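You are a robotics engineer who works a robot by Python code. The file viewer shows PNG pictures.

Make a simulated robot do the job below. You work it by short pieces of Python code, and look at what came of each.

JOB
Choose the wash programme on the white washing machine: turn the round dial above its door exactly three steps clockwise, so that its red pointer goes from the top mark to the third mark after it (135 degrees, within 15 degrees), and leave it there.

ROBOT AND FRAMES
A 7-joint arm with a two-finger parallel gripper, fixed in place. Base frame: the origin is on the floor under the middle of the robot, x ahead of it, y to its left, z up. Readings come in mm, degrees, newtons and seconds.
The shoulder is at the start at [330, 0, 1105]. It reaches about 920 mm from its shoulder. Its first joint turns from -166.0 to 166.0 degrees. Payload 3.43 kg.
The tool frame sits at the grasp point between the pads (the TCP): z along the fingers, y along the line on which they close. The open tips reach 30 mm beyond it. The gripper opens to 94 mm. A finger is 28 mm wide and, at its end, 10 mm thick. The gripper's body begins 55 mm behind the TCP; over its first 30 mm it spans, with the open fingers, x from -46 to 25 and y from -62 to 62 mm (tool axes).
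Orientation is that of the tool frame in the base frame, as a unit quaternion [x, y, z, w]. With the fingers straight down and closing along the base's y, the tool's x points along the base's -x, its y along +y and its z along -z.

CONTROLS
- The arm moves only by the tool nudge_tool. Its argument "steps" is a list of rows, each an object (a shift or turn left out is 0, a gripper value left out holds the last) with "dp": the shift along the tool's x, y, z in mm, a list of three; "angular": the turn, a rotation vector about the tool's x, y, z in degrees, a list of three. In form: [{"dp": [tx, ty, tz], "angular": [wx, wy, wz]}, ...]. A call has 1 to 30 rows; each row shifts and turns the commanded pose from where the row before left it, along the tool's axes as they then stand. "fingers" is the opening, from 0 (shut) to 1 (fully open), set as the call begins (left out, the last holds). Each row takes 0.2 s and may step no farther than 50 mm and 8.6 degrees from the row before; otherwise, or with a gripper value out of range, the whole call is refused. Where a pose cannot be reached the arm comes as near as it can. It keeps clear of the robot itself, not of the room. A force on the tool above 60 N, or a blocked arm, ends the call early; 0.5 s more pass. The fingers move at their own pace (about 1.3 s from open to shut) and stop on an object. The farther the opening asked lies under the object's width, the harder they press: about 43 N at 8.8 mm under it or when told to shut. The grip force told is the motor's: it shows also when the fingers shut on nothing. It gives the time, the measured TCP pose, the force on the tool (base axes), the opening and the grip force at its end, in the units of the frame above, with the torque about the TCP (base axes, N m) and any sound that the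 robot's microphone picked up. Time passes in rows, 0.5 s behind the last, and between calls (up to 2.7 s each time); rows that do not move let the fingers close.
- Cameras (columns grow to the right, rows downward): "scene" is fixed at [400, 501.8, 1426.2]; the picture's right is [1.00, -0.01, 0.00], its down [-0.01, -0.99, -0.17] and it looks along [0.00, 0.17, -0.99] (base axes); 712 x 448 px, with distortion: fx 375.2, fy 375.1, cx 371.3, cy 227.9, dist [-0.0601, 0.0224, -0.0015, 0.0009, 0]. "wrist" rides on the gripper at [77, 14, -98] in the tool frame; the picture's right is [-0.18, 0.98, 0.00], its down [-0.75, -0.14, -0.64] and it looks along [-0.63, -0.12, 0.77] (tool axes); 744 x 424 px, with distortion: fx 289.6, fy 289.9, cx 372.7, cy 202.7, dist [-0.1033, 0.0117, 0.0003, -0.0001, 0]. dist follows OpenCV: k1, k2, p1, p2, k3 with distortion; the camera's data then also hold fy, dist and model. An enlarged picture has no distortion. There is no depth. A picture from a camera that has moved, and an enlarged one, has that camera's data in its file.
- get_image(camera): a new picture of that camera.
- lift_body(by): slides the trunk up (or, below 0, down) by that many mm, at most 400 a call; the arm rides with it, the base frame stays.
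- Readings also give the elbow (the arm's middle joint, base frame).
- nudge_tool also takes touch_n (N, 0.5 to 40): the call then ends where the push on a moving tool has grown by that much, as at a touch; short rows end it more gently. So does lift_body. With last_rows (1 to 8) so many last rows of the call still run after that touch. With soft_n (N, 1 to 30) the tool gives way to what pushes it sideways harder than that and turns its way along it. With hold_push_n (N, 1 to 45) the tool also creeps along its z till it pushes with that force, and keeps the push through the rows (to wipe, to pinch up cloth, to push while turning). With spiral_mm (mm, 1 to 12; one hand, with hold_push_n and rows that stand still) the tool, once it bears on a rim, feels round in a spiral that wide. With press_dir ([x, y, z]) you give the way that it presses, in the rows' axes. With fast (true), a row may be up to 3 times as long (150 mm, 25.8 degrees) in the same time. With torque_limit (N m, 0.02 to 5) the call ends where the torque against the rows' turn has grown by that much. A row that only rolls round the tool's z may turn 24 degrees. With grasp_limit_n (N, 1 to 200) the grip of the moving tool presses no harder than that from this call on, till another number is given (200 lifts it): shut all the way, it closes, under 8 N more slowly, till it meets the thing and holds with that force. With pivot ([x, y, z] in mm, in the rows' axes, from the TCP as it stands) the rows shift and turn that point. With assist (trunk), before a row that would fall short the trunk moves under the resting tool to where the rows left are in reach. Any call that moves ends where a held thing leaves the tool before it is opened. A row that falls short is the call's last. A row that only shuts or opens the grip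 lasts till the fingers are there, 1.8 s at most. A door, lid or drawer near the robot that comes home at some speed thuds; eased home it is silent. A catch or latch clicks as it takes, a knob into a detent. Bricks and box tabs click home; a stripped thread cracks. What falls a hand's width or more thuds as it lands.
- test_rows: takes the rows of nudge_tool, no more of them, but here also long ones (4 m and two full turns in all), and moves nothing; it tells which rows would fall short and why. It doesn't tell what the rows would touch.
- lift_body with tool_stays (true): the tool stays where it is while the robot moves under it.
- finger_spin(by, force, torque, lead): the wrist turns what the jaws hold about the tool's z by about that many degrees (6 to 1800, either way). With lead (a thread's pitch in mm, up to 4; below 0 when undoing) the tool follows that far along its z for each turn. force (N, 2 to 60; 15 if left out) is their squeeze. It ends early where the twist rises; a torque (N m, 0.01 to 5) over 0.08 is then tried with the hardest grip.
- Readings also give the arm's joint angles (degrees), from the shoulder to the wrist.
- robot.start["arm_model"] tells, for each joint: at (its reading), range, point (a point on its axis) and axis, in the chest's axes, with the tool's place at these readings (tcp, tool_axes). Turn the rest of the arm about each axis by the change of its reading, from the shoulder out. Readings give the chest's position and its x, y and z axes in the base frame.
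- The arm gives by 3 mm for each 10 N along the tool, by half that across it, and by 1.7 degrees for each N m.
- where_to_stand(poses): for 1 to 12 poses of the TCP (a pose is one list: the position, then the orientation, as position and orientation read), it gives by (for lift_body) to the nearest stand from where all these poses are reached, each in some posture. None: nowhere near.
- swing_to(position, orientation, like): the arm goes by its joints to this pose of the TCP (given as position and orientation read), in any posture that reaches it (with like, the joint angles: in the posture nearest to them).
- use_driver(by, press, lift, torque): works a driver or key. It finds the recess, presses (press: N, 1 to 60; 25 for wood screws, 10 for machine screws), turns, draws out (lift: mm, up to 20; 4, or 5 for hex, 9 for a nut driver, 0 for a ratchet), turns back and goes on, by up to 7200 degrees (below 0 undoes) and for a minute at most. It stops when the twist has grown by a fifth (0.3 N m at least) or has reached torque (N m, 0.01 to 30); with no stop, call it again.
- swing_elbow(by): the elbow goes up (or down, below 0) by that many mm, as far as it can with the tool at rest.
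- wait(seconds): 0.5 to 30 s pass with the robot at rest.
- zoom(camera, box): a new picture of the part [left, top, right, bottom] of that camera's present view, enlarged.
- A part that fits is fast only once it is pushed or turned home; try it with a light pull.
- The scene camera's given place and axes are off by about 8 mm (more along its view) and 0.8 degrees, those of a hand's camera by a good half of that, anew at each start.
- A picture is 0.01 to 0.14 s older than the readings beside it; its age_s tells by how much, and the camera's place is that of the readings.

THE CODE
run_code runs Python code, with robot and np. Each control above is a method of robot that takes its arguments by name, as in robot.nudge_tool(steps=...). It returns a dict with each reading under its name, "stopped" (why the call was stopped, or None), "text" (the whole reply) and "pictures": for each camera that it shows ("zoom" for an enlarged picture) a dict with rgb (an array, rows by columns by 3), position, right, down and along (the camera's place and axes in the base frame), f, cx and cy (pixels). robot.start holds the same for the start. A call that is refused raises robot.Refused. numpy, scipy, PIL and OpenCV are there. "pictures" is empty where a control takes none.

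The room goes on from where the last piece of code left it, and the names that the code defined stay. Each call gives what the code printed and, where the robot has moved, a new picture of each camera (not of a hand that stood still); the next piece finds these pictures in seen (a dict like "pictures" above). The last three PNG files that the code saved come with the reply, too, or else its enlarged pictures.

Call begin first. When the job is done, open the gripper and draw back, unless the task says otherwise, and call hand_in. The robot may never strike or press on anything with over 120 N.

Request:
begin()

```text
The code runs in /workdir/runs/start0.
time: 0.0
position: [381.7, 389.6, 951.4]
orientation: [0.0, 1.0, 0.0, 0.001]
contact_force: [0.1, 0.0, 0.2]
ft_torque: [0.03, 0.01, 0.02]
grip_width: 93.9
gripper_force: 0.0
joint angles: [-134.5, 74.8, 68.7, 112.8, -83.3, -115.2, 26.1]
elbow: [100.0, 283.1, 1022.7]
trunk travel left (down, up): [-300.0, 310.0]
chest position: [329.3, -0.3, 1103.5]
chest axes: [[1.0, 0.0, 0.0], [0.0, 1.0, -0.0001], [0.0, 0.0001, 1.0]]
at 0 s; pictures: scene, wrist
```

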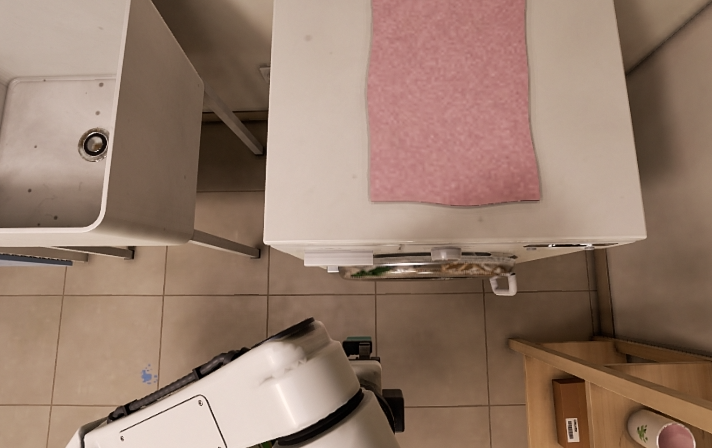

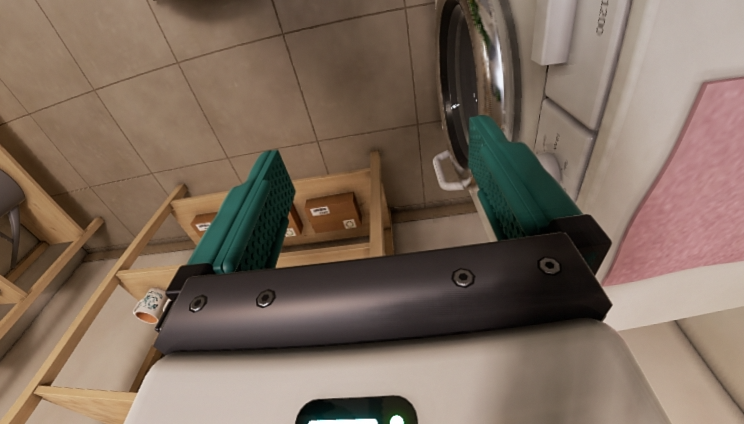

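```python
print(robot.start.keys())
print(robot.start["arm_model"])
for k,v in robot.start["pictures"].items():
    print(k,{a:b for a,b in v.items() if a!='rgb'})
r=robot.zoom(camera="scene",box=[380,215,520,305])
r2=robot.zoom(camera="scene",box=[250,170,660,330])
r3=robot.zoom(camera="wrist",box=[440,0,680,230])
```

```text
dict_keys(['stopped', 'text', 'time', 'position', 'orientation', 'contact_force', 'ft_torque', 'grip_width', 'gripper_force', 'joint angles', 'elbow', 'trunk travel left (down, up)', 'chest position', 'chest axes', 'pictures', 'arm_model'])
{'at': [-134.54, 74.77, 68.71, 112.8, -83.26, -115.16, 26.12], 'range': [[-164.0, 164.0], [-66.0, 124.0], [-147.0, 147.0], [2.0, 147.0], [-164.0, 164.0], [-115.0, 115.0], [-172.0, 172.0]], 'point': [[-0.1, -0.2, 100.2], [-0.1, -0.2, 0.2], [-75.4, 76.4, -29.0], [-228.7, 282.1, -84.1], [-157.9, 358.3, -43.3], [52.4, 389.4, 51.7], [52.4, 389.4, -18.3]], 'axis': [[0.0, 0.0001, -1.0], [0.7128, 0.7014, 0.0001], [-0.6767, 0.6878, -0.2626], [0.4305, 0.0803, -0.899], [0.8128, 0.3985, 0.4248], [0.4402, -0.8979, 0.0001], [-0.0004, -0.0003, -1.0]], 'slides': [False, False, False, False, False, False, False], 'tcp': [52.4, 389.4, -153.3], 'tool_axes': [[-1.0, 0.0, 0.0004], [0.0, 1.0, -0.0003], [-0.0004, -0.0003, -1.0]]}
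scene {'position': array([ 400. ,  501.8, 1426.2]), 'right': array([ 1.    , -0.0052,  0.    ]), 'down': array([-0.0051, -0.9856, -0.1689]), 'along': array([ 9.000e-04,  1.689e-01, -9.856e-01]), 'f': 375.2, 'cx': 371.3, 'cy': 227.9, 'fy': 375.1, 'dist': array([-0.0601,  0.0224, -0.0015,  0.0009,  0.    ]), 'model': 'radial', 'age_s': 0.102}
wrist {'position': array([ 304.8,  402.8, 1049.1]), 'right': array([0.1843, 0.9829, 0.0012]), 'down': array([ 0.7526, -0.1419,  0.643 ]), 'along': array([ 0.6322, -0.1176, -0.7658]), 'f': 289.6, 'cx': 372.7, 'cy': 202.7, 'fy': 289.9, 'dist': array([-1.033e-01,  1.170e-02,  3.000e-04, -1.000e-04,  0.000e+00]), 'model': 'radial', 'age_s': 0.101}
at 0 s; pictures: 002_zoom.png, 003_zoom.png, 004_zoom.png
```

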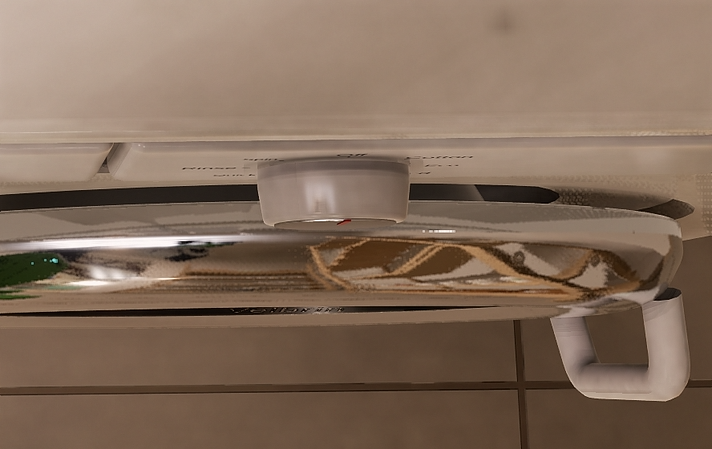

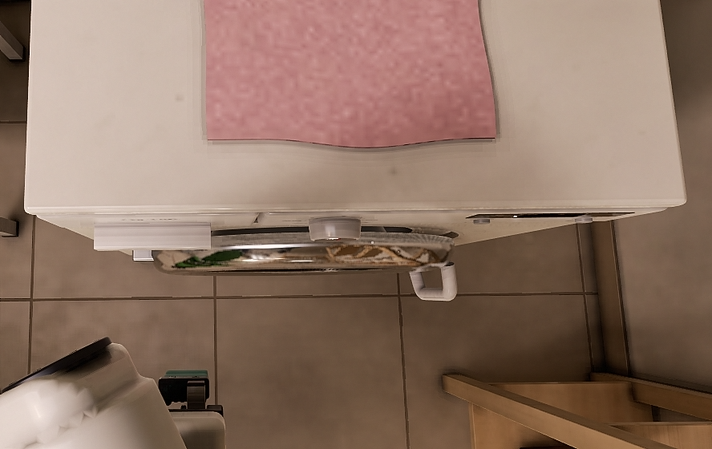

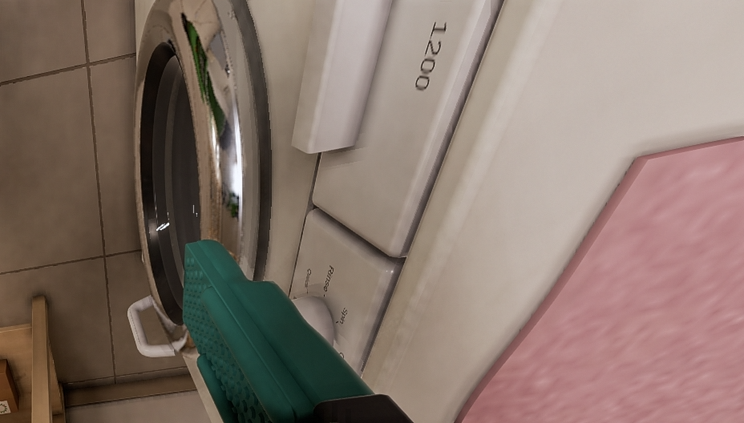

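```python
from scipy.spatial.transform import Rotation as Rot
import cv2
from PIL import Image
def Rroll(a):
    R0=np.array([[0,1,0],[0,0,1],[1,0,0]],float)  # cols: x=+z, y=+x, z=+y
    return Rot.from_matrix(R0)*Rot.from_euler('z',a,degrees=True)
print(Rroll(0).as_matrix())
state=dict(robot.start)
def show(r):
    global state
    state=r
    print(r['text'])
def rows_to(p,R,p0=None,R0=None,mm=25,deg=6):
    p0=np.array(state['position'] if p0 is None else p0,float)
    R0=Rot.from_quat(state['orientation']) if R0 is None else R0
    p=np.array(p,float)
    rv=(R0.inv()*R).as_rotvec()
    n=int(max(1,np.ceil(np.linalg.norm(p-p0)/mm),np.ceil(np.degrees(np.linalg.norm(rv))/deg)))
    rows=[];Rc=R0
    for i in range(n):
        rows.append({'dp':Rc.inv().apply((p-p0)/n).tolist(),'angular':np.degrees(rv/n).tolist()})
        Rc=Rc*Rot.from_rotvec(rv/n)
    return rows
for a in (-68,0,68,135):
    print(a,robot.where_to_stand(poses=[[530,430,800]+Rroll(a).as_quat().tolist(),[530,545,790]+Rroll(a).as_quat().tolist()])['text'])
for a in (-68,0,68):
    rows=rows_to([520,420,830],Rroll(a))
    print(a,len(rows),robot.test_rows(steps=rows)['text'])
```

```text
[[0. 1. 0.]
 [0. 0. 1.]
 [1. 0. 0.]]
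-68 by: 0.0
0 by: 0.0
68 by: 0.0
135 by: 0.0
-68 16 every row is in reach
0 21 would fall short: row 16, 17, 18, 19, 20, 21 (row 16: the arm would meet the robot's body; short by 8.0 mm and 5.0 degrees; another posture of the arm reaches the last pose; with assist the robot looks for a place from which the rows are in reach)
68 28 would fall short: row 15, 16, 17, 18, 19, 20, 21, 22, 23, 24, 25, 26, 27, 28 (row 15: the arm would meet the robot's body; short by 3.0 mm and 3.0 degrees; another posture of the arm reaches the last pose; with assist the robot looks for a place from which the rows are in reach)
at 0 s; pictures: scene, wrist
```

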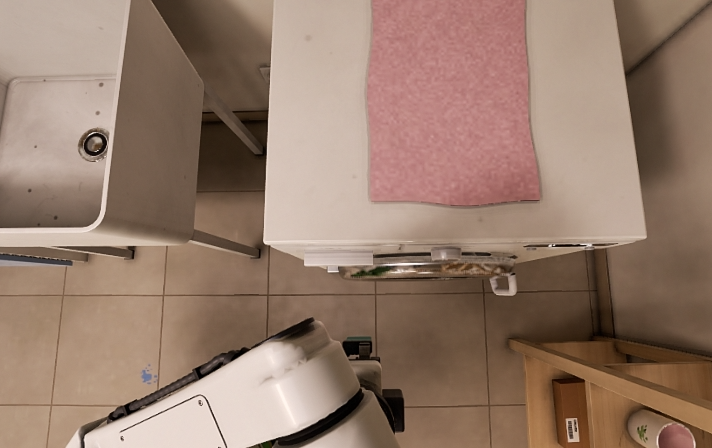

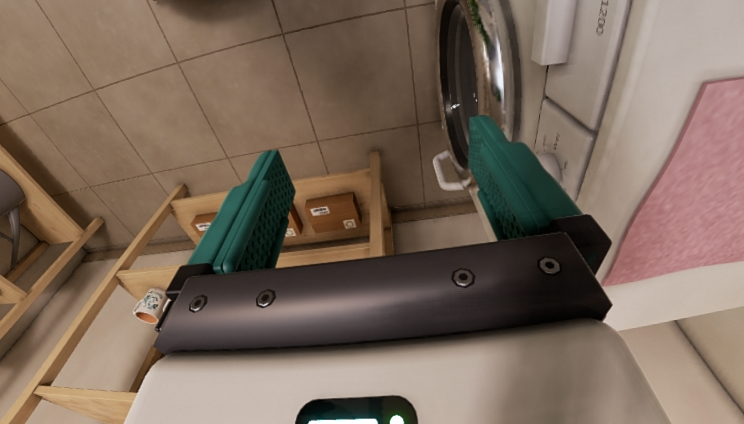

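```python
def chain(wps,mm=200,deg=45):
    p0=np.array(state['position']);R0=Rot.from_quat(state['orientation']);rows=[]
    for p,R in wps:
        rr=rows_to(p,R,p0,R0,mm,deg);rows+=rr;print(len(rows),end=' ')
        p0=np.array(p);R0=R
    return rows
for a in (-90,-68,-45):
    rows=chain([([520,440,830],Rroll(a)),([530,545,790],Rroll(a)),([530,545,790],Rroll(a+135)),([530,450,790],Rroll(a+135))],mm=60,deg=15)
    print(a,robot.test_rows(steps=rows)['text'])
```

```text
7 9 19 21 -90 every row is in reach
7 9 18 20 -68 every row is in reach
7 9 19 21 -45 would fall short: row 7, 8 (row 7: the arm would meet the robot's body; short by 25.0 mm and 13.0 degrees; another posture of the arm reaches the last pose; with assist the robot looks for a place from which the rows are in reach)
at 0 s; pictures: scene, wrist
```

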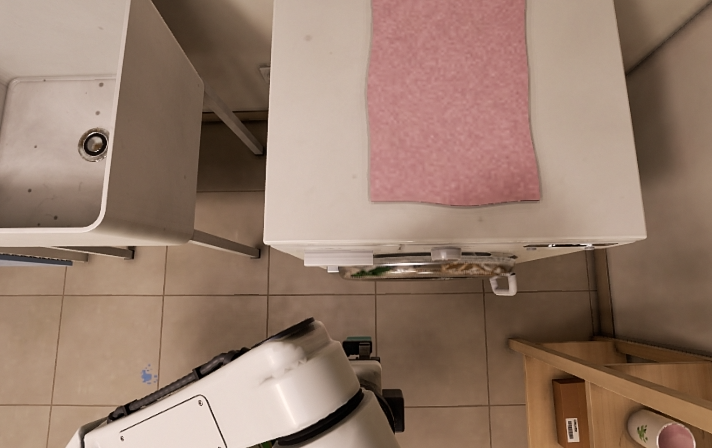

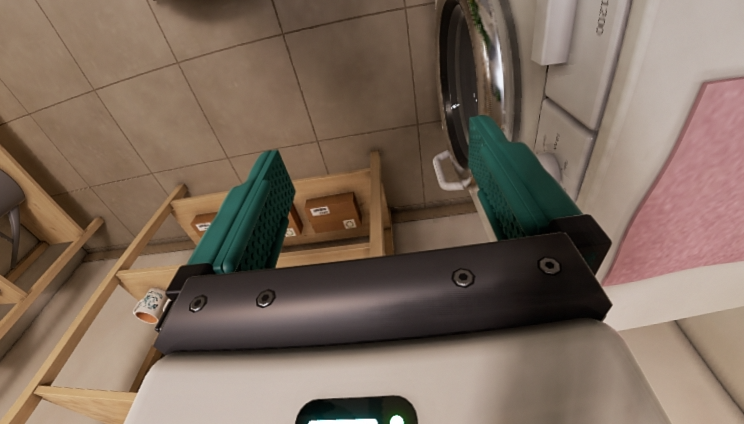

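```python
rows=rows_to([525,445,815],Rroll(-75),mm=20,deg=5)
print(len(rows),robot.test_rows(steps=rows)['text'])
show(robot.nudge_tool(steps=rows))
```

```text
19 every row is in reach
time: 4.2
position: [524.6, 446.3, 815.7]
orientation: [0.092, 0.702, 0.7, -0.093]
contact_force: [0.3, -0.5, 0.2]
ft_torque: [0.01, 0.02, -0.01]
grip_width: 93.9
gripper_force: 0.1
joint angles: [-109.8, 72.9, 121.4, 124.7, 26.6, -113.2, -0.4]
elbow: [240.6, 340.6, 977.9]
joints allow a turn about the tool's z of: [170.0, -220.0]
trunk travel left (down, up): [-300.0, 310.0]
chest position: [329.4, -0.3, 1103.9]
chest axes: [[1.0, 0.0, -0.0001], [0.0, 1.0, -0.0001], [0.0001, 0.0001, 1.0]]
at 4 s; pictures: scene, wrist
```

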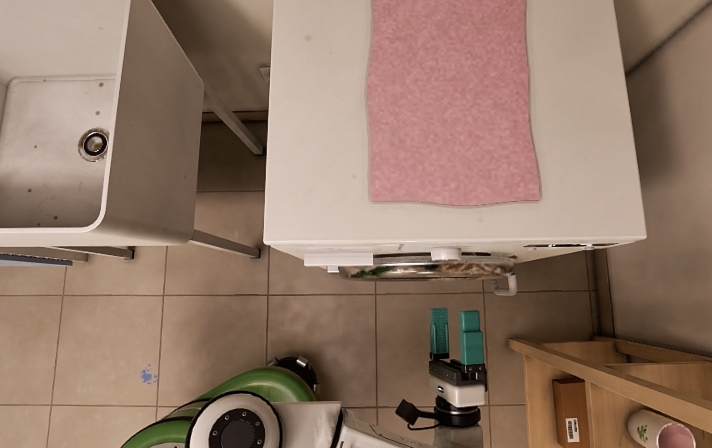

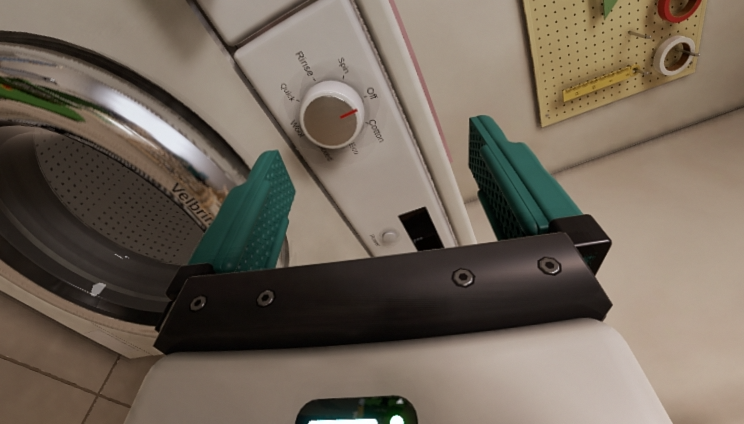

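```python
def cam(p): return {a:b for a,b in p.items() if a!='rgb'}
wA=seen['wrist']
zA=robot.zoom(camera="wrist",box=[245,45,420,185])['pictures']['zoom']
print(cam(zA),zA['rgb'].shape)
zS=robot.zoom(camera="scene",box=[390,225,510,300])['pictures']['zoom']
print(cam(zS),zS['rgb'].shape)
```

```text
{'position': array([453.2, 346.8, 848.9]), 'right': array([0.4319, 0.0023, 0.902 ]), 'down': array([ 0.6927, -0.6413, -0.3301]), 'along': array([ 0.5776,  0.7674, -0.2786]), 'f': 824.5, 'cx': 494.1, 'cy': 473.7, 'age_s': 0.099} (423, 744, 3)
{'position': array([ 400. ,  501.8, 1426.2]), 'right': array([ 1.    , -0.0052,  0.    ]), 'down': array([-0.0051, -0.9856, -0.1689]), 'along': array([ 9.000e-04,  1.689e-01, -9.856e-01]), 'f': 2202.4, 'cx': -109.9, 'cy': 19.0, 'age_s': 0.099} (449, 712, 3)
at 4 s; pictures: 020_zoom.png, 021_zoom.png
```

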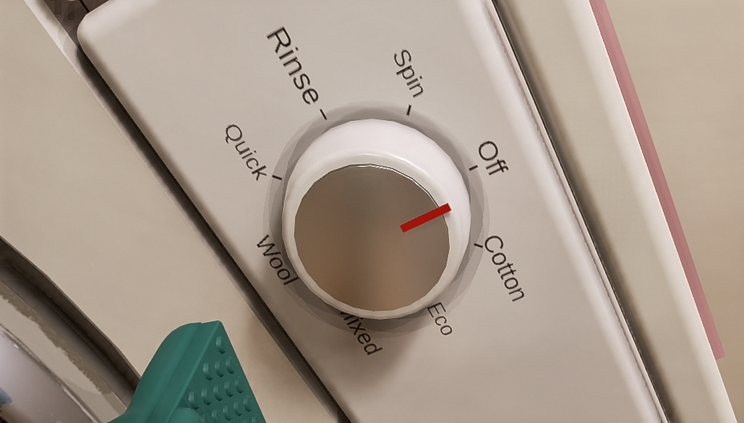

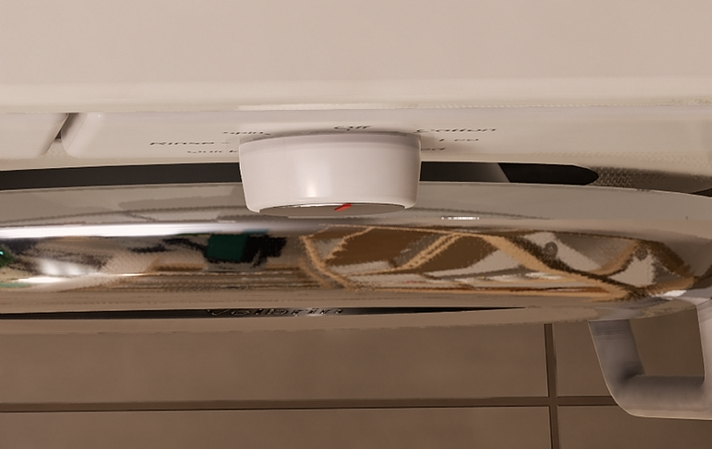

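```python
def ray(c,u,v):
    if 'dist' in c and c['dist'] is not None:
        K=np.array([[c['f'],0,c['cx']],[0,c.get('fy',c['f']),c['cy']],[0,0,1]])
        x,y=cv2.undistortPoints(np.array([[[u,v]]],float),K,np.array(c['dist']))[0,0]
    else:
        x,y=(u-c['cx'])/c['f'],(v-c['cy'])/c['f']
    d=np.array(c['along'])+x*np.array(c['right'])+y*np.array(c['down'])
    return np.array(c['position']),d/np.linalg.norm(d)
def tri(rs):
    A=np.zeros((3,3));b=np.zeros(3)
    for o,d in rs:
        M=np.eye(3)-np.outer(d,d);A+=M;b+=M@o
    p=np.linalg.solve(A,b)
    return p,[float(np.linalg.norm(np.cross(p-o,d))) for o,d in rs]
print(tri([ray(zA,372,238),ray(zS,333,211)]))
print(tri([ray(zA,450,207),ray(zS,349,203)]))
rows=rows_to([528,485,795],Rroll(-68),mm=15,deg=4)
print(len(rows),robot.test_rows(steps=rows)['text'])
show(robot.nudge_tool(steps=rows))
```

```text
(array([526.55478981, 555.71835977, 779.35879666]), [3.8335393566673206, 3.8335393566672193])
(array([527.34654622, 555.99450541, 802.00984246]), [3.1071487029259774, 3.107148702926016])
3 every row is in reach
time: 5.4
position: [530.6, 484.8, 794.2]
orientation: [0.133, 0.694, 0.694, -0.134]
contact_force: [-0.3, 0.9, -0.1]
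ft_torque: [-0.03, -0.01, 0.0]
grip_width: 93.9
gripper_force: 0.1
joint angles: [-114.4, 66.0, 117.1, 117.6, 32.0, -102.1, 11.2]
elbow: [226.5, 317.6, 936.6]
joints allow a turn about the tool's z of: [100.0, -220.0]
trunk travel left (down, up): [-300.0, 310.0]
chest position: [329.3, -0.4, 1103.3]
chest axes: [[1.0, 0.0, -0.0001], [0.0, 1.0, -0.0001], [0.0001, 0.0001, 1.0]]
at 5 s; pictures: scene, wrist
```

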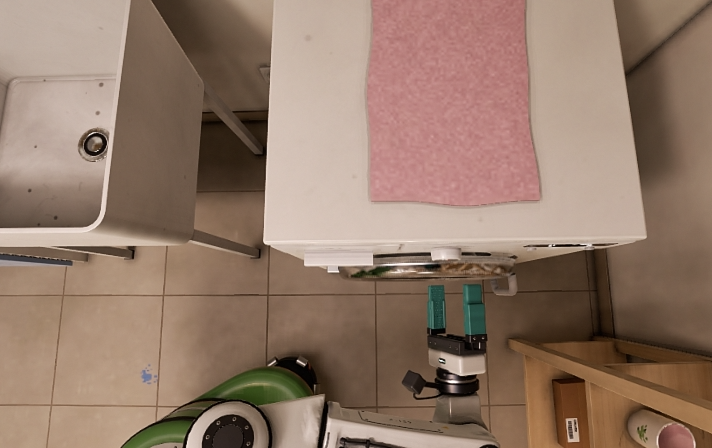

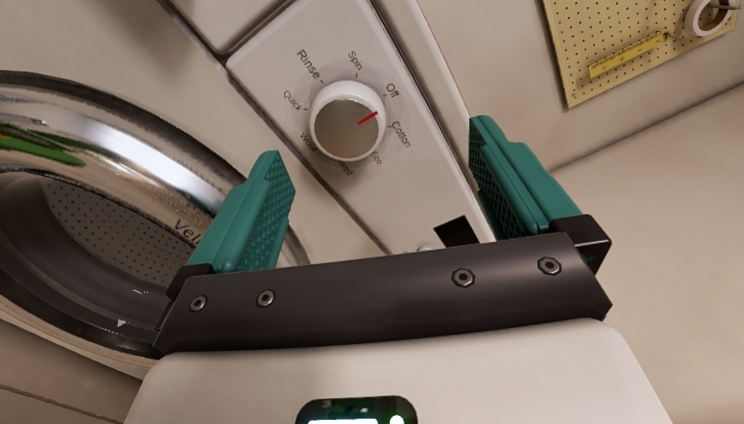

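```python
zB=robot.zoom(camera="wrist",box=[260,50,435,190])['pictures']['zoom']
stB=dict(state)
print(cam(zB))
rows=rows_to([529,490,785],Rroll(20),mm=15,deg=7)
t=robot.test_rows(steps=rows)['text'];print(len(rows),t)
if 'every row' in t:
    show(robot.nudge_tool(steps=rows))
    zC=robot.zoom(camera="wrist",box=[270,50,445,190])['pictures']['zoom']
    stC=dict(state)
    print(cam(zC))
```

```text
{'position': array([463.8, 385.2, 835.4]), 'right': array([ 0.5375, -0.0011,  0.8433]), 'down': array([ 0.6468, -0.6411, -0.4131]), 'along': array([ 0.541 ,  0.7675, -0.3438]), 'f': 832.4, 'cx': 448.9, 'cy': 459.6, 'age_s': 0.091}
13 every row is in reach
time: 8.4
position: [527.5, 490.0, 786.4]
orientation: [-0.579, -0.401, -0.405, 0.582]
contact_force: [0.3, 0.2, 0.8]
ft_torque: [-0.03, -0.02, 0.0]
grip_width: 93.9
gripper_force: 0.2
joint angles: [-113.4, 67.1, 118.7, 115.6, 31.5, -101.8, 96.9]
elbow: [227.3, 319.5, 941.9]
joints allow a turn about the tool's z of: [100.0, -310.0]
trunk travel left (down, up): [-300.0, 310.0]
chest position: [329.3, -0.3, 1103.0]
chest axes: [[1.0, 0.0, -0.0001], [0.0, 1.0, -0.0001], [0.0001, 0.0001, 1.0]]
{'position': array([567.8, 389.2, 850.3]), 'right': array([ 8.570e-01,  2.000e-04, -5.152e-01]), 'down': array([-0.3975, -0.6357, -0.6617]), 'along': array([-0.3277,  0.7719, -0.5448]), 'f': 834.8, 'cx': 418.4, 'cy': 459.7, 'age_s': 0.089}
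at 8 s; pictures: scene, wrist, 025_zoom.png, 028_zoom.png
```

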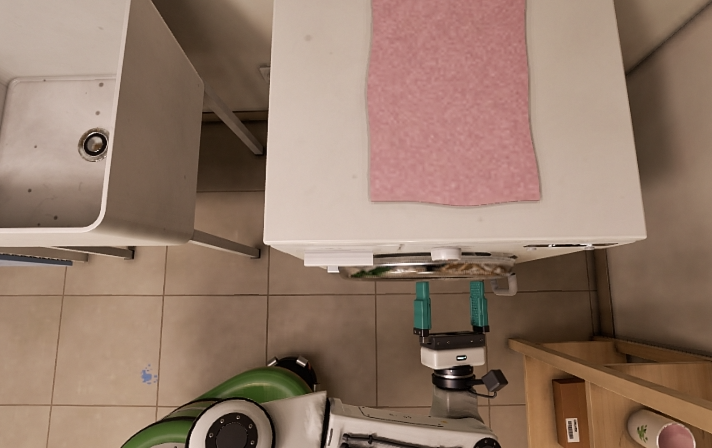

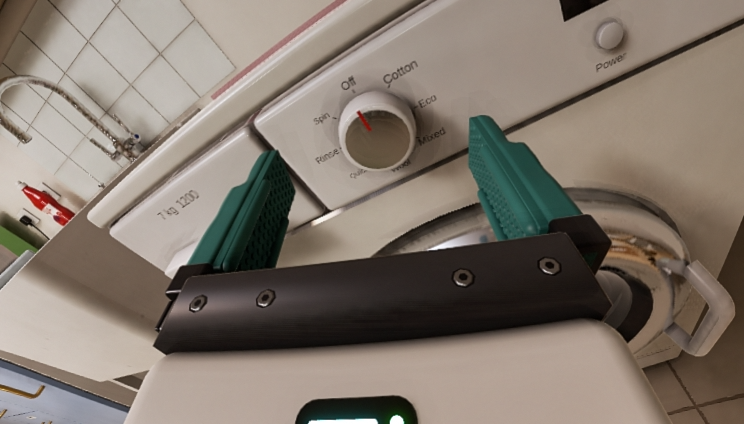

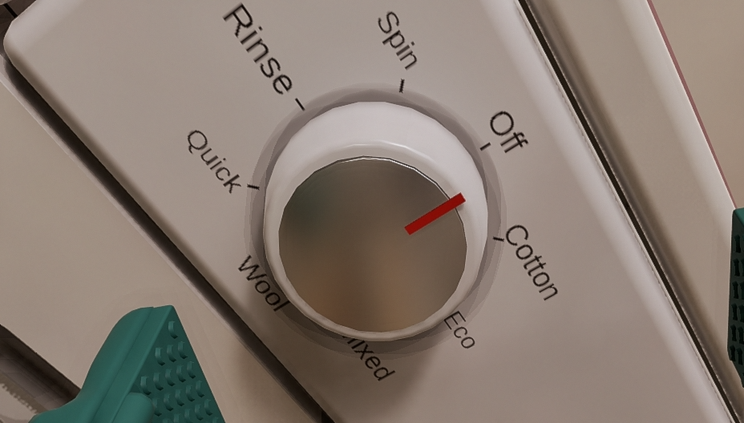

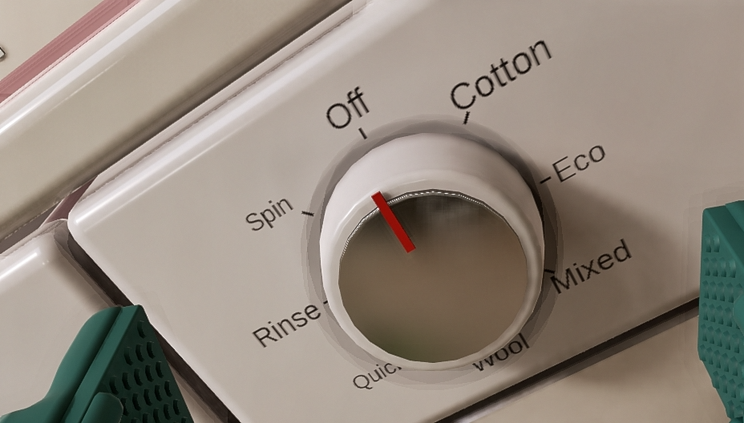

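```python
obs={'in':[(zA,402,229),(zB,407,231),(zC,412,250)],
'out':[(zA,450,207),(zB,463,197),(zC,376,194)],
'Off':[(zA,473,168),(zB,485,147),(zC,363,133)],
'Spin':[(zA,409,110),(zB,402,86),(zC,308,213)],
'Cotton':[(zA,478,245),(zB,498,238),(zC,467,118)],
}
P={}
for k,v in obs.items():
    p,e=tri([ray(*o) for o in v]);P[k]=p;print(k,p.round(1),np.round(e,2))
def onplane(c,u,v,y):
    o,d=ray(c,u,v);return o+d*(y-o[1])/d[1]
def circ(pts):
    pts=np.array(pts)[:,[0,2]];A=np.c_[2*pts,np.ones(len(pts))];s=np.linalg.lstsq(A,(pts**2).sum(1),rcond=None)[0]
    r=np.sqrt(s[2]+s[0]**2+s[1]**2);return s[:2].round(1),round(r,1),(np.linalg.norm(pts-s[:2],axis=1)-r).round(1)
yf=(P['in'][1]+P['out'][1])/2+0.5
rims={'A':(zA,[(372,165),(295,232),(372,311),(449,240),(320,180),(425,183),(320,291),(428,291)]),
'B':(zB,[(368,157),(279,240),(375,332),(467,245),(310,177),(432,177),(310,306),(440,308)]),
'C':(zC,[(433,191),(339,275),(430,362),(528,272),(365,216),(497,212),(365,338),(500,336)])}
for k,(c,pp) in rims.items(): print(k,circ([onplane(c,u,v,yf) for u,v in pp]))
yp=np.mean([P[k][1] for k in ('Off','Spin','Cotton')])
print(yf,yp)
print('ticksB',circ([onplane(zB,u,v,yp) for u,v in [(485,147),(402,86),(498,238),(300,104),(253,186)]]))
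print('ticksC',circ([onplane(zC,u,v,yp) for u,v in [(363,133),(308,213),(467,118),(545,180),(549,271),(325,302)]]))
def proj(c,p):
    d=np.array(p)-c['position'];z=d@c['along']
    return c['cx']+c['f']*(d@c['right'])/z, c['cy']+c['f']*(d@c['down'])/z
def rect(c,ctr,y,half=60,s=6):
    g=(np.arange(2*half*s)+.5)/s-half
    X,Z=np.meshgrid(ctr[0]+g,ctr[1]-g)
    pts=np.stack([X,np.full_like(X,y),Z],-1)
    u,v=proj(c,pts)
    return cv2.remap(np.array(c['rgb']),u.astype('f4'),v.astype('f4'),cv2.INTER_LINEAR)
```

```text
in [525.2 557.6 785. ] [1.89 0.49 2.34]
out [525.3 557.6 799.5] [1.85 0.52 2.33]
Off [525.2 578.3 805.9] [1.79 0.46 2.14]
Spin [503.9 578.2 797.3] [1.84 0.5  2.26]
Cotton [546.4 578.7 796.9] [1.83 0.54 2.33]
A (array([524.4, 777.8]), np.float64(21.0), array([-0.3, -0.3,  0. , -0.3, -0.4,  1. ,  0.8, -0.6]))
B (array([525.2, 776.5]), np.float64(21.0), array([-0.1,  0. ,  0.1, -0.1, -0.2,  0.3,  0.1, -0.2]))
C (array([525.2, 773.3]), np.float64(21.1), array([-0.2, -0.2, -0.1,  0.1,  0.2,  0. ,  0.2, -0.1]))
558.1282723125398 578.421677827787
ticksB (array([525.1, 776.2]), np.float64(30.0), array([ 0., -0., -0.,  0.,  0.]))
ticksC (array([524.8, 773.1]), np.float64(30.5), array([ 0. , -0.5,  0.2,  0.1, -0.3,  0.4]))
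at 8 s; pictures: none, as the robot has not moved
```

```python
from scipy.optimize import least_squares
ticks={'A':(zA,{0:(473,168),-45:(409,110),45:(478,245),-90:(323,115),-135:(277,177)}),
'B':(zB,{0:(485,147),-45:(402,86),45:(498,238),-90:(300,104),-135:(253,186)}),
'C':(zC,{0:(363,133),-45:(308,213),45:(467,118),90:(545,180),-90:(325,302)})}
ptr={'A':(zA,(402,229),(450,207)),'B':(zB,(407,231),(463,197)),'C':(zC,(412,250),(376,194))}
def corr(c,m):
    M=np.c_[c['right'],c['down'],c['along']]
    M2=M@Rot.from_rotvec(np.radians(m[3:6])).as_matrix()
    d=cam(c);d['position']=c['position']+M@m[:3];d['right'],d['down'],d['along']=M2.T
    if 'rgb' in c:d['rgb']=c['rgb']
    return d
def res(x):
    m=x[:6];C=x[6:9];rt,h,ri,ro,rf,yaw,pit=x[9:16]
    Rw=Rot.from_euler('zx',[yaw,pit],degrees=True)
    out=list(m[:3]/3)+list(m[3:]/0.4)+[yaw/2,pit/0.5]
    for k,(c,tt) in ticks.items():
        c=corr(c,m)
        for a,uv in tt.items():
            p=C+Rw.apply([rt*np.sin(np.radians(a)),0,rt*np.cos(np.radians(a))])
            out+=list((np.array(proj(c,p))-uv)/1.5)
        for r,uv in zip((ri,ro),ptr[k][1:]):
            out+=list((np.array(proj(c,C+Rw.apply([0,-h-.4,r])))-uv)/1.5)
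        n=Rw.apply([0,1,0]);F=C-h*n
        for u,v in rims[k][1]:
            o,d=ray(c,u,v);p=o+d*((F-o)@n)/(d@n)
            out.append((np.linalg.norm(p-F)-rf)/0.6)
    return np.array(out)
x0=np.r_[np.zeros(6),525,578,776,30,20,9,23,21,0,0]
s=least_squares(res,x0);print(s.x.round(2),np.sqrt(np.mean(s.fun**2)))
print(np.sqrt(np.diag(np.linalg.inv(s.jac.T@s.jac))).round(2))
mount=s.x[:6]
zS2=robot.zoom(camera="scene",box=[385,230,515,350])['pictures']['zoom'];print(cam(zS2))
```

```text
[-5.8000e-01 -3.0200e+00 -2.2600e+00 -6.8000e-01 -2.4000e-01 -7.0000e-01
  5.2353e+02  5.7992e+02  7.7467e+02  3.0560e+01  1.9750e+01  9.2100e+00
  2.3910e+01  2.1460e+01  1.0200e+00 -2.7000e-01] 0.69092412287697
[0.83 2.22 2.52 0.2  0.23 0.2  0.14 4.48 0.3  0.51 0.52 0.3  0.47 0.37
 0.43 0.39]
{'position': array([ 400. ,  501.8, 1426.2]), 'right': array([ 1.    , -0.0052,  0.    ]), 'down': array([-0.0051, -0.9856, -0.1689]), 'along': array([ 9.000e-04,  1.689e-01, -9.856e-01]), 'f': 1380.9, 'cx': 62.5, 'cy': -7.9, 'age_s': 0.09}
at 8 s; pictures: 030_zoom.png
```

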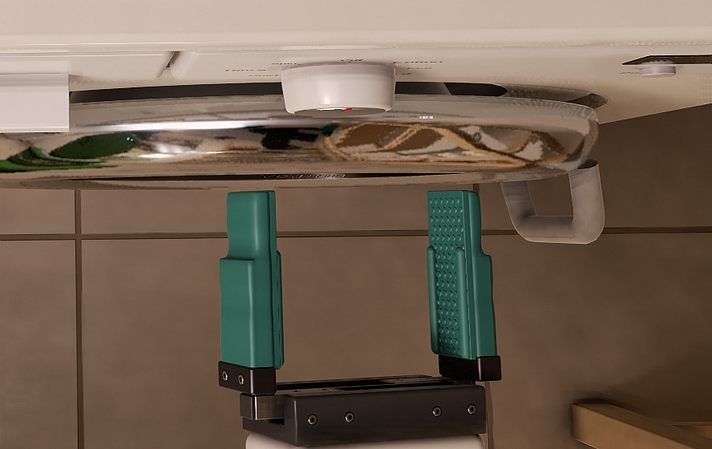

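```python
Ryaw=Rot.from_euler('z',0.6,degrees=True)
def RR(a): return Ryaw*Rroll(a)
ax=Ryaw.apply([0,1,0]);Cp=np.array([523.7,578.5,774.7])
pre=Cp-ax*63.5; gp=Cp-ax*34.5
rows=chain([(pre,RR(-78)),(gp,RR(-78)),(gp,RR(62)),(Cp-ax*120,RR(62))],mm=60,deg=15)
print(robot.test_rows(steps=rows)['text'])
rows=rows_to(pre,RR(-78),mm=15,deg=7)
t=robot.test_rows(steps=rows)['text'];print(len(rows),t)
if 'every row' in t:
    show(robot.nudge_tool(steps=rows+[{}]*2,fingers=0.78))
    zD=robot.zoom(camera="wrist",box=[240,40,520,240])['pictures']['zoom']
    zS3=robot.zoom(camera="scene",box=[385,230,515,330])['pictures']['zoom']
print(pre)
```

```text
7 8 18 20 every row is in reach
15 every row is in reach
time: 11.9
position: [524.9, 515.3, 773.9]
orientation: [0.07, 0.706, 0.701, -0.076]
contact_force: [0.0, -0.4, -0.5]
mean force: [-0.14, 0.23, -0.02]
ft_torque: [0.03, 0.0, 0.01]
grip_width: 73.1
gripper_force: 0.1
joint angles: [-129.3, 43.0, 105.3, 113.0, 46.6, -77.9, 18.9]
elbow: [200.3, 210.0, 828.8]
joints allow a turn about the tool's z of: [200.0, -220.0]
trunk travel left (down, up): [-300.0, 310.0]
chest position: [329.9, -0.3, 1105.3]
chest axes: [[1.0, 0.0, -0.0001], [0.0, 1.0, -0.0001], [0.0001, 0.0001, 1.0]]
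[524.36495829 515.00348175 774.7       ]
at 12 s; pictures: scene, wrist, 034_zoom.png, 035_zoom.png
```

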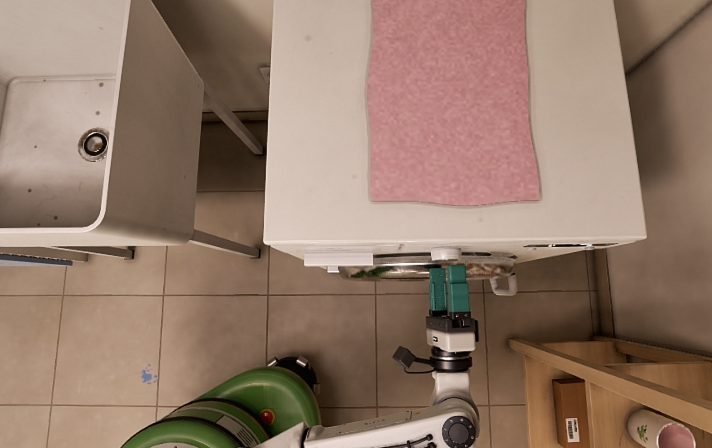

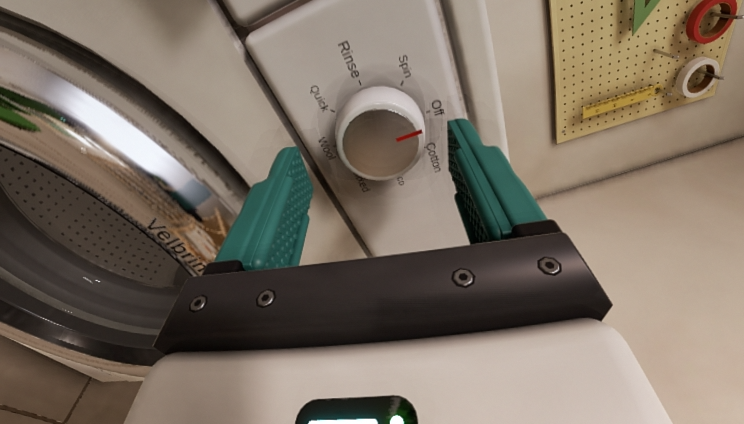

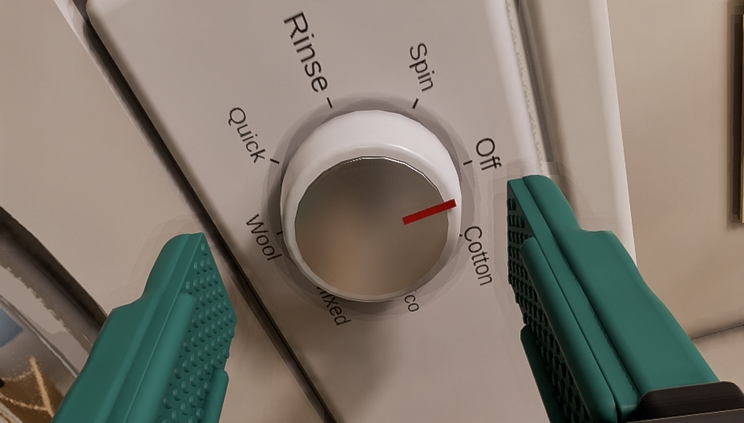

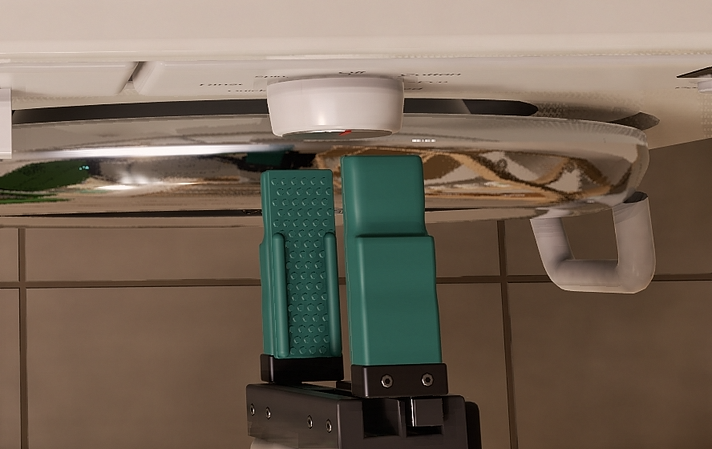

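```python
rows=rows_to(gp,RR(-78),mm=5,deg=3)
show(robot.nudge_tool(steps=rows+[{}]*2,touch_n=4))
zE=robot.zoom(camera="wrist",box=[240,60,520,260])['pictures']['zoom']
zS4=robot.zoom(camera="scene",box=[395,230,505,310])['pictures']['zoom']
print(gp)
```

```text
time: 13.7
position: [524.7, 543.2, 775.0]
orientation: [0.071, 0.702, 0.704, -0.077]
contact_force: [-0.1, 0.5, 0.4]
mean force: [0.36, 0.11, 0.08]
ft_torque: [0.03, 0.02, -0.01]
grip_width: 73.1
gripper_force: 0.2
joint angles: [-126.6, 44.0, 101.6, 108.5, 45.5, -74.9, 17.6]
elbow: [208.8, 223.6, 833.1]
joints allow a turn about the tool's z of: [200.0, -220.0]
trunk travel left (down, up): [-300.0, 310.0]
chest position: [329.9, -0.3, 1105.3]
chest axes: [[1.0, 0.0, -0.0001], [0.0, 1.0, -0.0001], [0.0001, 0.0001, 1.0]]
[524.06127655 544.00189166 774.7       ]
at 14 s; pictures: scene, wrist, 038_zoom.png, 039_zoom.png
```

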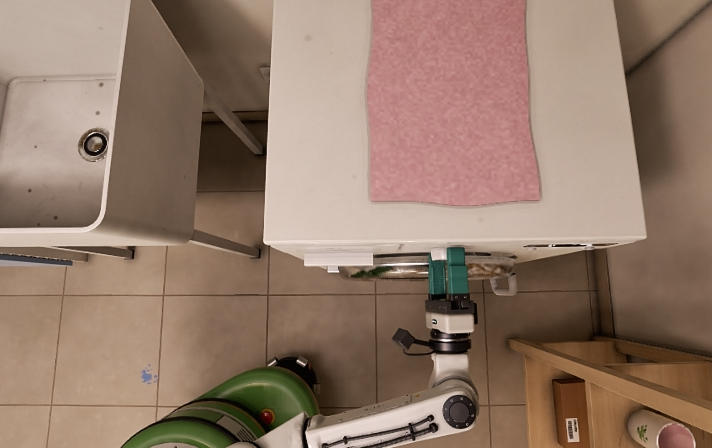

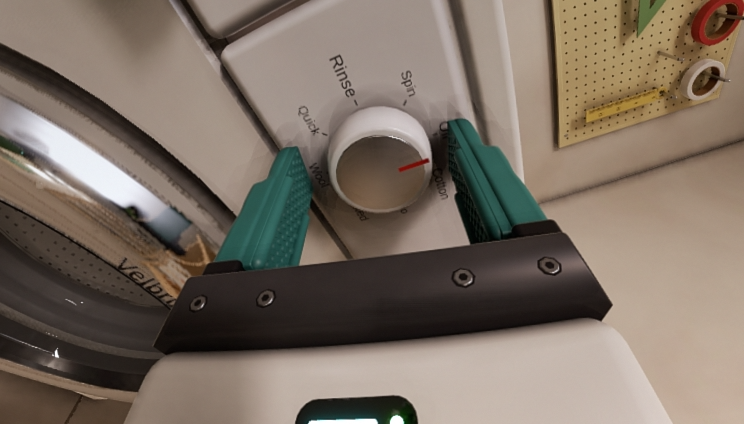

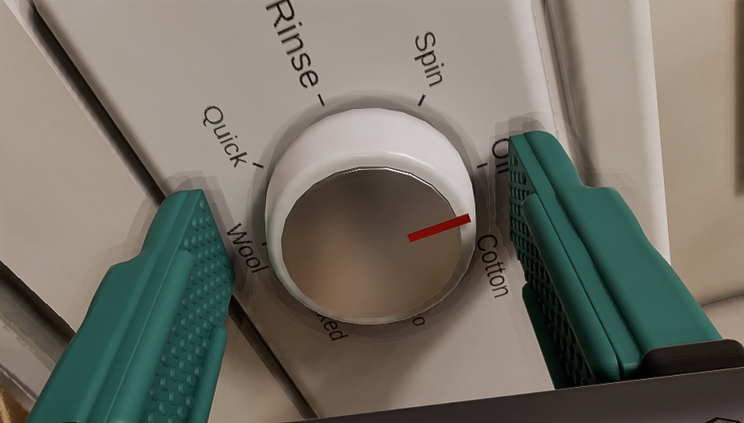

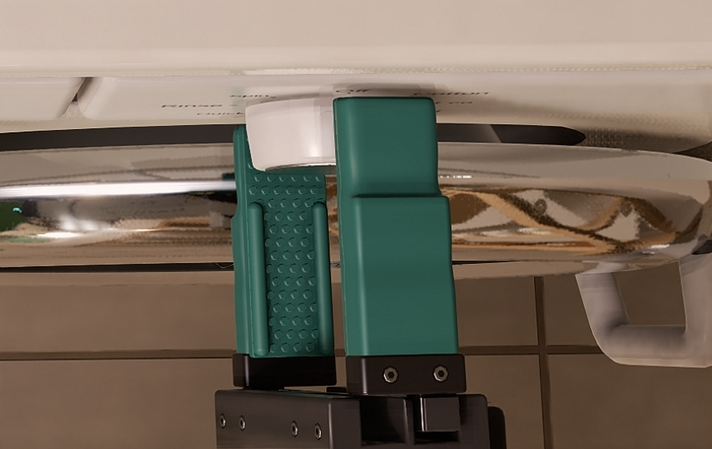

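```python
show(robot.nudge_tool(steps=[{}]*8,fingers=0.0,grasp_limit_n=20))
zF=robot.zoom(camera="wrist",box=[240,60,520,260])['pictures']['zoom']
```

```text
time: 16.9
position: [524.8, 544.0, 776.2]
orientation: [0.072, 0.7, 0.707, -0.075]
contact_force: [2.6, -0.7, 5.6]
mean force: [1.39, -0.03, 3.2]
ft_torque: [0.21, -0.03, -0.02]
grip_width: 50.5
gripper_force: 16.7
joint angles: [-126.7, 44.1, 101.7, 108.6, 45.9, -74.7, 17.4]
elbow: [207.0, 226.3, 833.6]
joints allow a turn about the tool's z of: [200.0, -220.0]
trunk travel left (down, up): [-300.0, 310.0]
chest position: [329.9, -0.4, 1105.3]
chest axes: [[1.0, 0.0, -0.0001], [0.0, 1.0, 0.0], [0.0001, 0.0, 1.0]]
at 17 s; pictures: scene, wrist, 042_zoom.png
```

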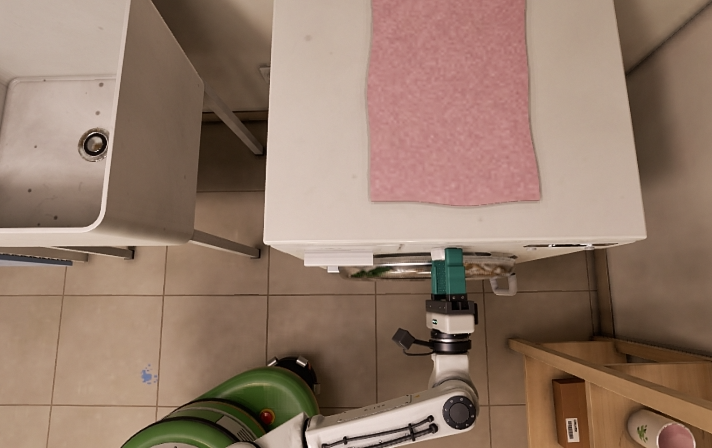

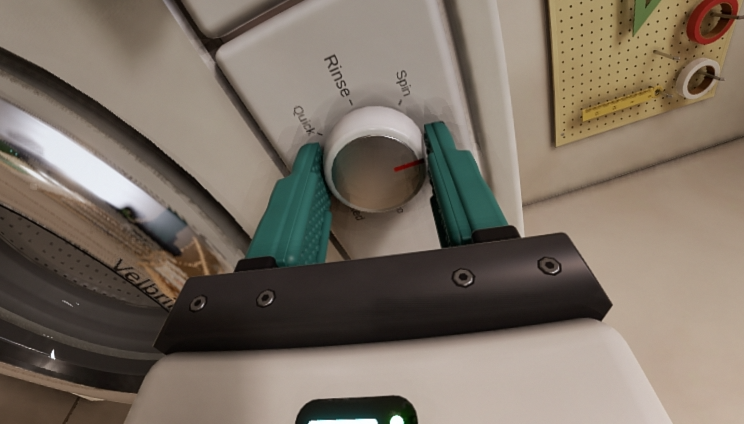

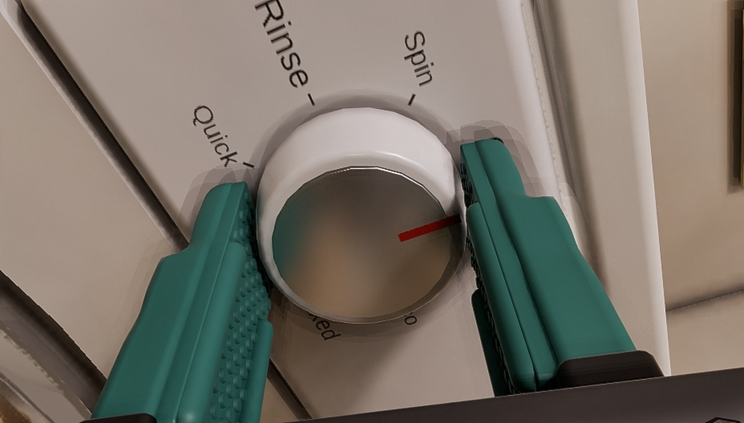

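```python
show(robot.nudge_tool(steps=[{'dp':[0,1.0,0]},{},{},{}]))
def roll(st=None):
    st=st or state
    return np.degrees((RR(0).inv()*Rot.from_quat(st['orientation'])).as_rotvec()).round(1)
print(roll())
show(robot.nudge_tool(steps=[{'angular':[0,0,4.5]}]*10+[{}]*3,torque_limit=0.8))
print(roll())
zG=robot.zoom(camera="wrist",box=[240,60,520,260])['pictures']['zoom']
```

```text
time: 17.8
position: [524.8, 544.0, 776.2]
orientation: [0.072, 0.7, 0.707, -0.075]
contact_force: [2.3, -0.1, 2.8]
mean force: [2.62, 0.02, 2.4]
ft_torque: [0.25, 0.0, -0.01]
grip_width: 50.5
gripper_force: 17.2
joint angles: [-126.7, 44.1, 101.7, 108.7, 45.9, -74.7, 17.4]
elbow: [207.0, 226.3, 833.6]
joints allow a turn about the tool's z of: [200.0, -220.0]
trunk travel left (down, up): [-300.0, 310.0]
chest position: [329.9, -0.3, 1105.3]
chest axes: [[1.0, 0.0, -0.0001], [0.0, 1.0, -0.0001], [0.0001, 0.0001, 1.0]]
[ -0.8   0.2 -78.1]
time: 20.5
position: [524.5, 544.0, 776.1]
orientation: [0.336, 0.618, 0.625, -0.339]
contact_force: [4.1, 1.4, 2.3]
mean force: [4.92, 0.65, 1.41]
ft_torque: [0.22, 0.0, -0.24]
grip_width: 50.5
gripper_force: 16.5
joint angles: [-120.8, 55.4, 108.2, 107.8, 39.4, -84.1, 52.8]
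elbow: [207.5, 275.4, 885.3]
joints allow a turn about the tool's z of: [150.0, -270.0]
trunk travel left (down, up): [-300.0, 310.0]
chest position: [330.0, -0.2, 1105.3]
chest axes: [[1.0, 0.0, -0.0002], [0.0, 1.0, -0.0001], [0.0002, 0.0001, 1.0]]
heard: click
[ -0.8   0.4 -33. ]
at 21 s; pictures: scene, wrist, 046_zoom.png
```

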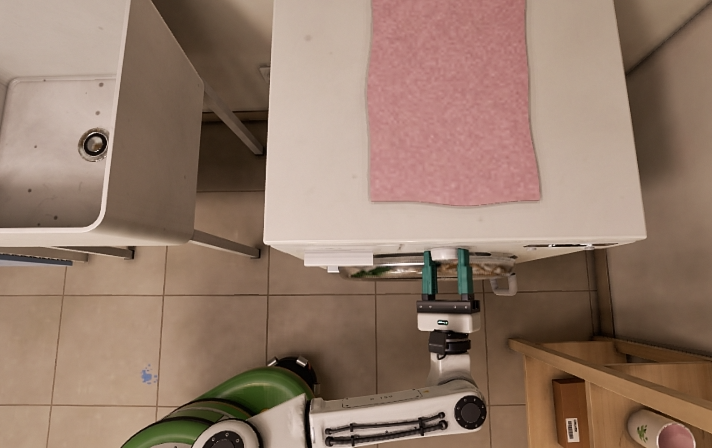

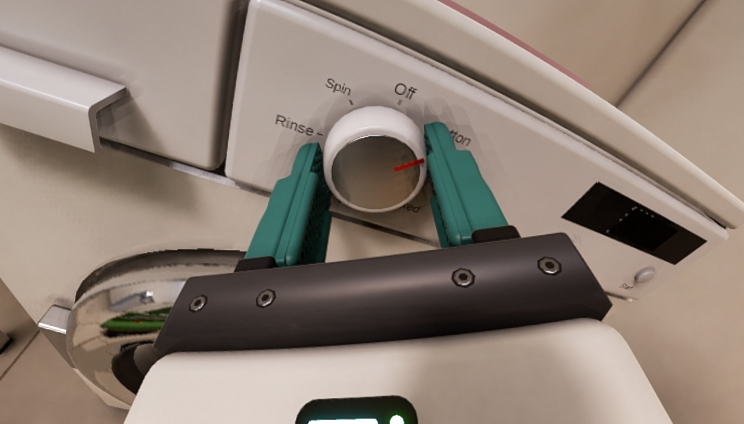

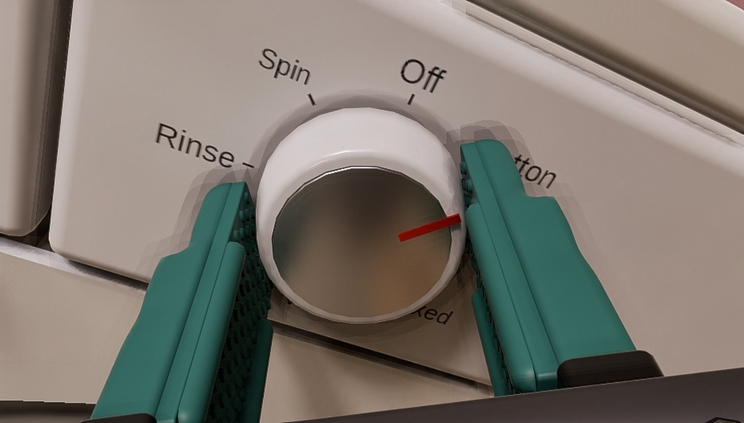

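```python
dp=Rot.from_quat(state['orientation']).inv().apply([0.7,0,0.2])
r=robot.nudge_tool(steps=[{'dp':dp.tolist()}]+[{'angular':[0,0,4.5]}]*10+[{}]*3,torque_limit=0.8);show(r)
print(roll())
if r['stopped'] is None and np.linalg.norm(r['contact_force'])<15:
    show(robot.nudge_tool(steps=[{'angular':[0,0,4.5]}]*10+[{}]*3,torque_limit=0.8))
    print(roll())
zH=robot.zoom(camera="wrist",box=[240,60,520,260])['pictures']['zoom']
```

```text
time: 23.4
position: [524.9, 542.9, 775.2]
orientation: [-0.549, -0.441, -0.446, 0.552]
contact_force: [2.8, -0.9, 3.6]
mean force: [2.28, -1.32, 4.51]
ft_torque: [0.01, -0.05, -0.28]
grip_width: 50.5
gripper_force: 16.6
joint angles: [-113.3, 66.7, 115.7, 106.4, 30.5, -92.6, 86.6]
elbow: [228.3, 320.1, 944.1]
joints allow a turn about the tool's z of: [110.0, -310.0]
trunk travel left (down, up): [-300.0, 310.0]
chest position: [329.9, -0.3, 1105.3]
chest axes: [[1.0, -0.0001, -0.0001], [0.0001, 1.0, -0.0001], [0.0001, 0.0001, 1.0]]
heard: click
[-0.7  0.5 12.3]
time: 26.1
position: [525.0, 542.9, 775.4]
orientation: [-0.677, -0.201, -0.201, 0.679]
contact_force: [2.3, 0.0, 4.3]
mean force: [2.7, -0.74, 4.65]
ft_torque: [-0.13, -0.01, -0.29]
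grip_width: 50.5
gripper_force: 16.7
joint angles: [-104.7, 76.6, 123.7, 104.4, 19.5, -98.8, 118.8]
elbow: [271.8, 352.6, 999.0]
joints allow a turn about the tool's z of: [60.0, -360.0]
trunk travel left (down, up): [-300.0, 310.0]
chest position: [329.9, -0.3, 1105.3]
chest axes: [[1.0, -0.0001, -0.0001], [0.0001, 1.0, -0.0001], [0.0001, 0.0001, 1.0]]
heard: click
[-0.4  0.4 57. ]
at 26 s; pictures: scene, wrist, 050_zoom.png
```

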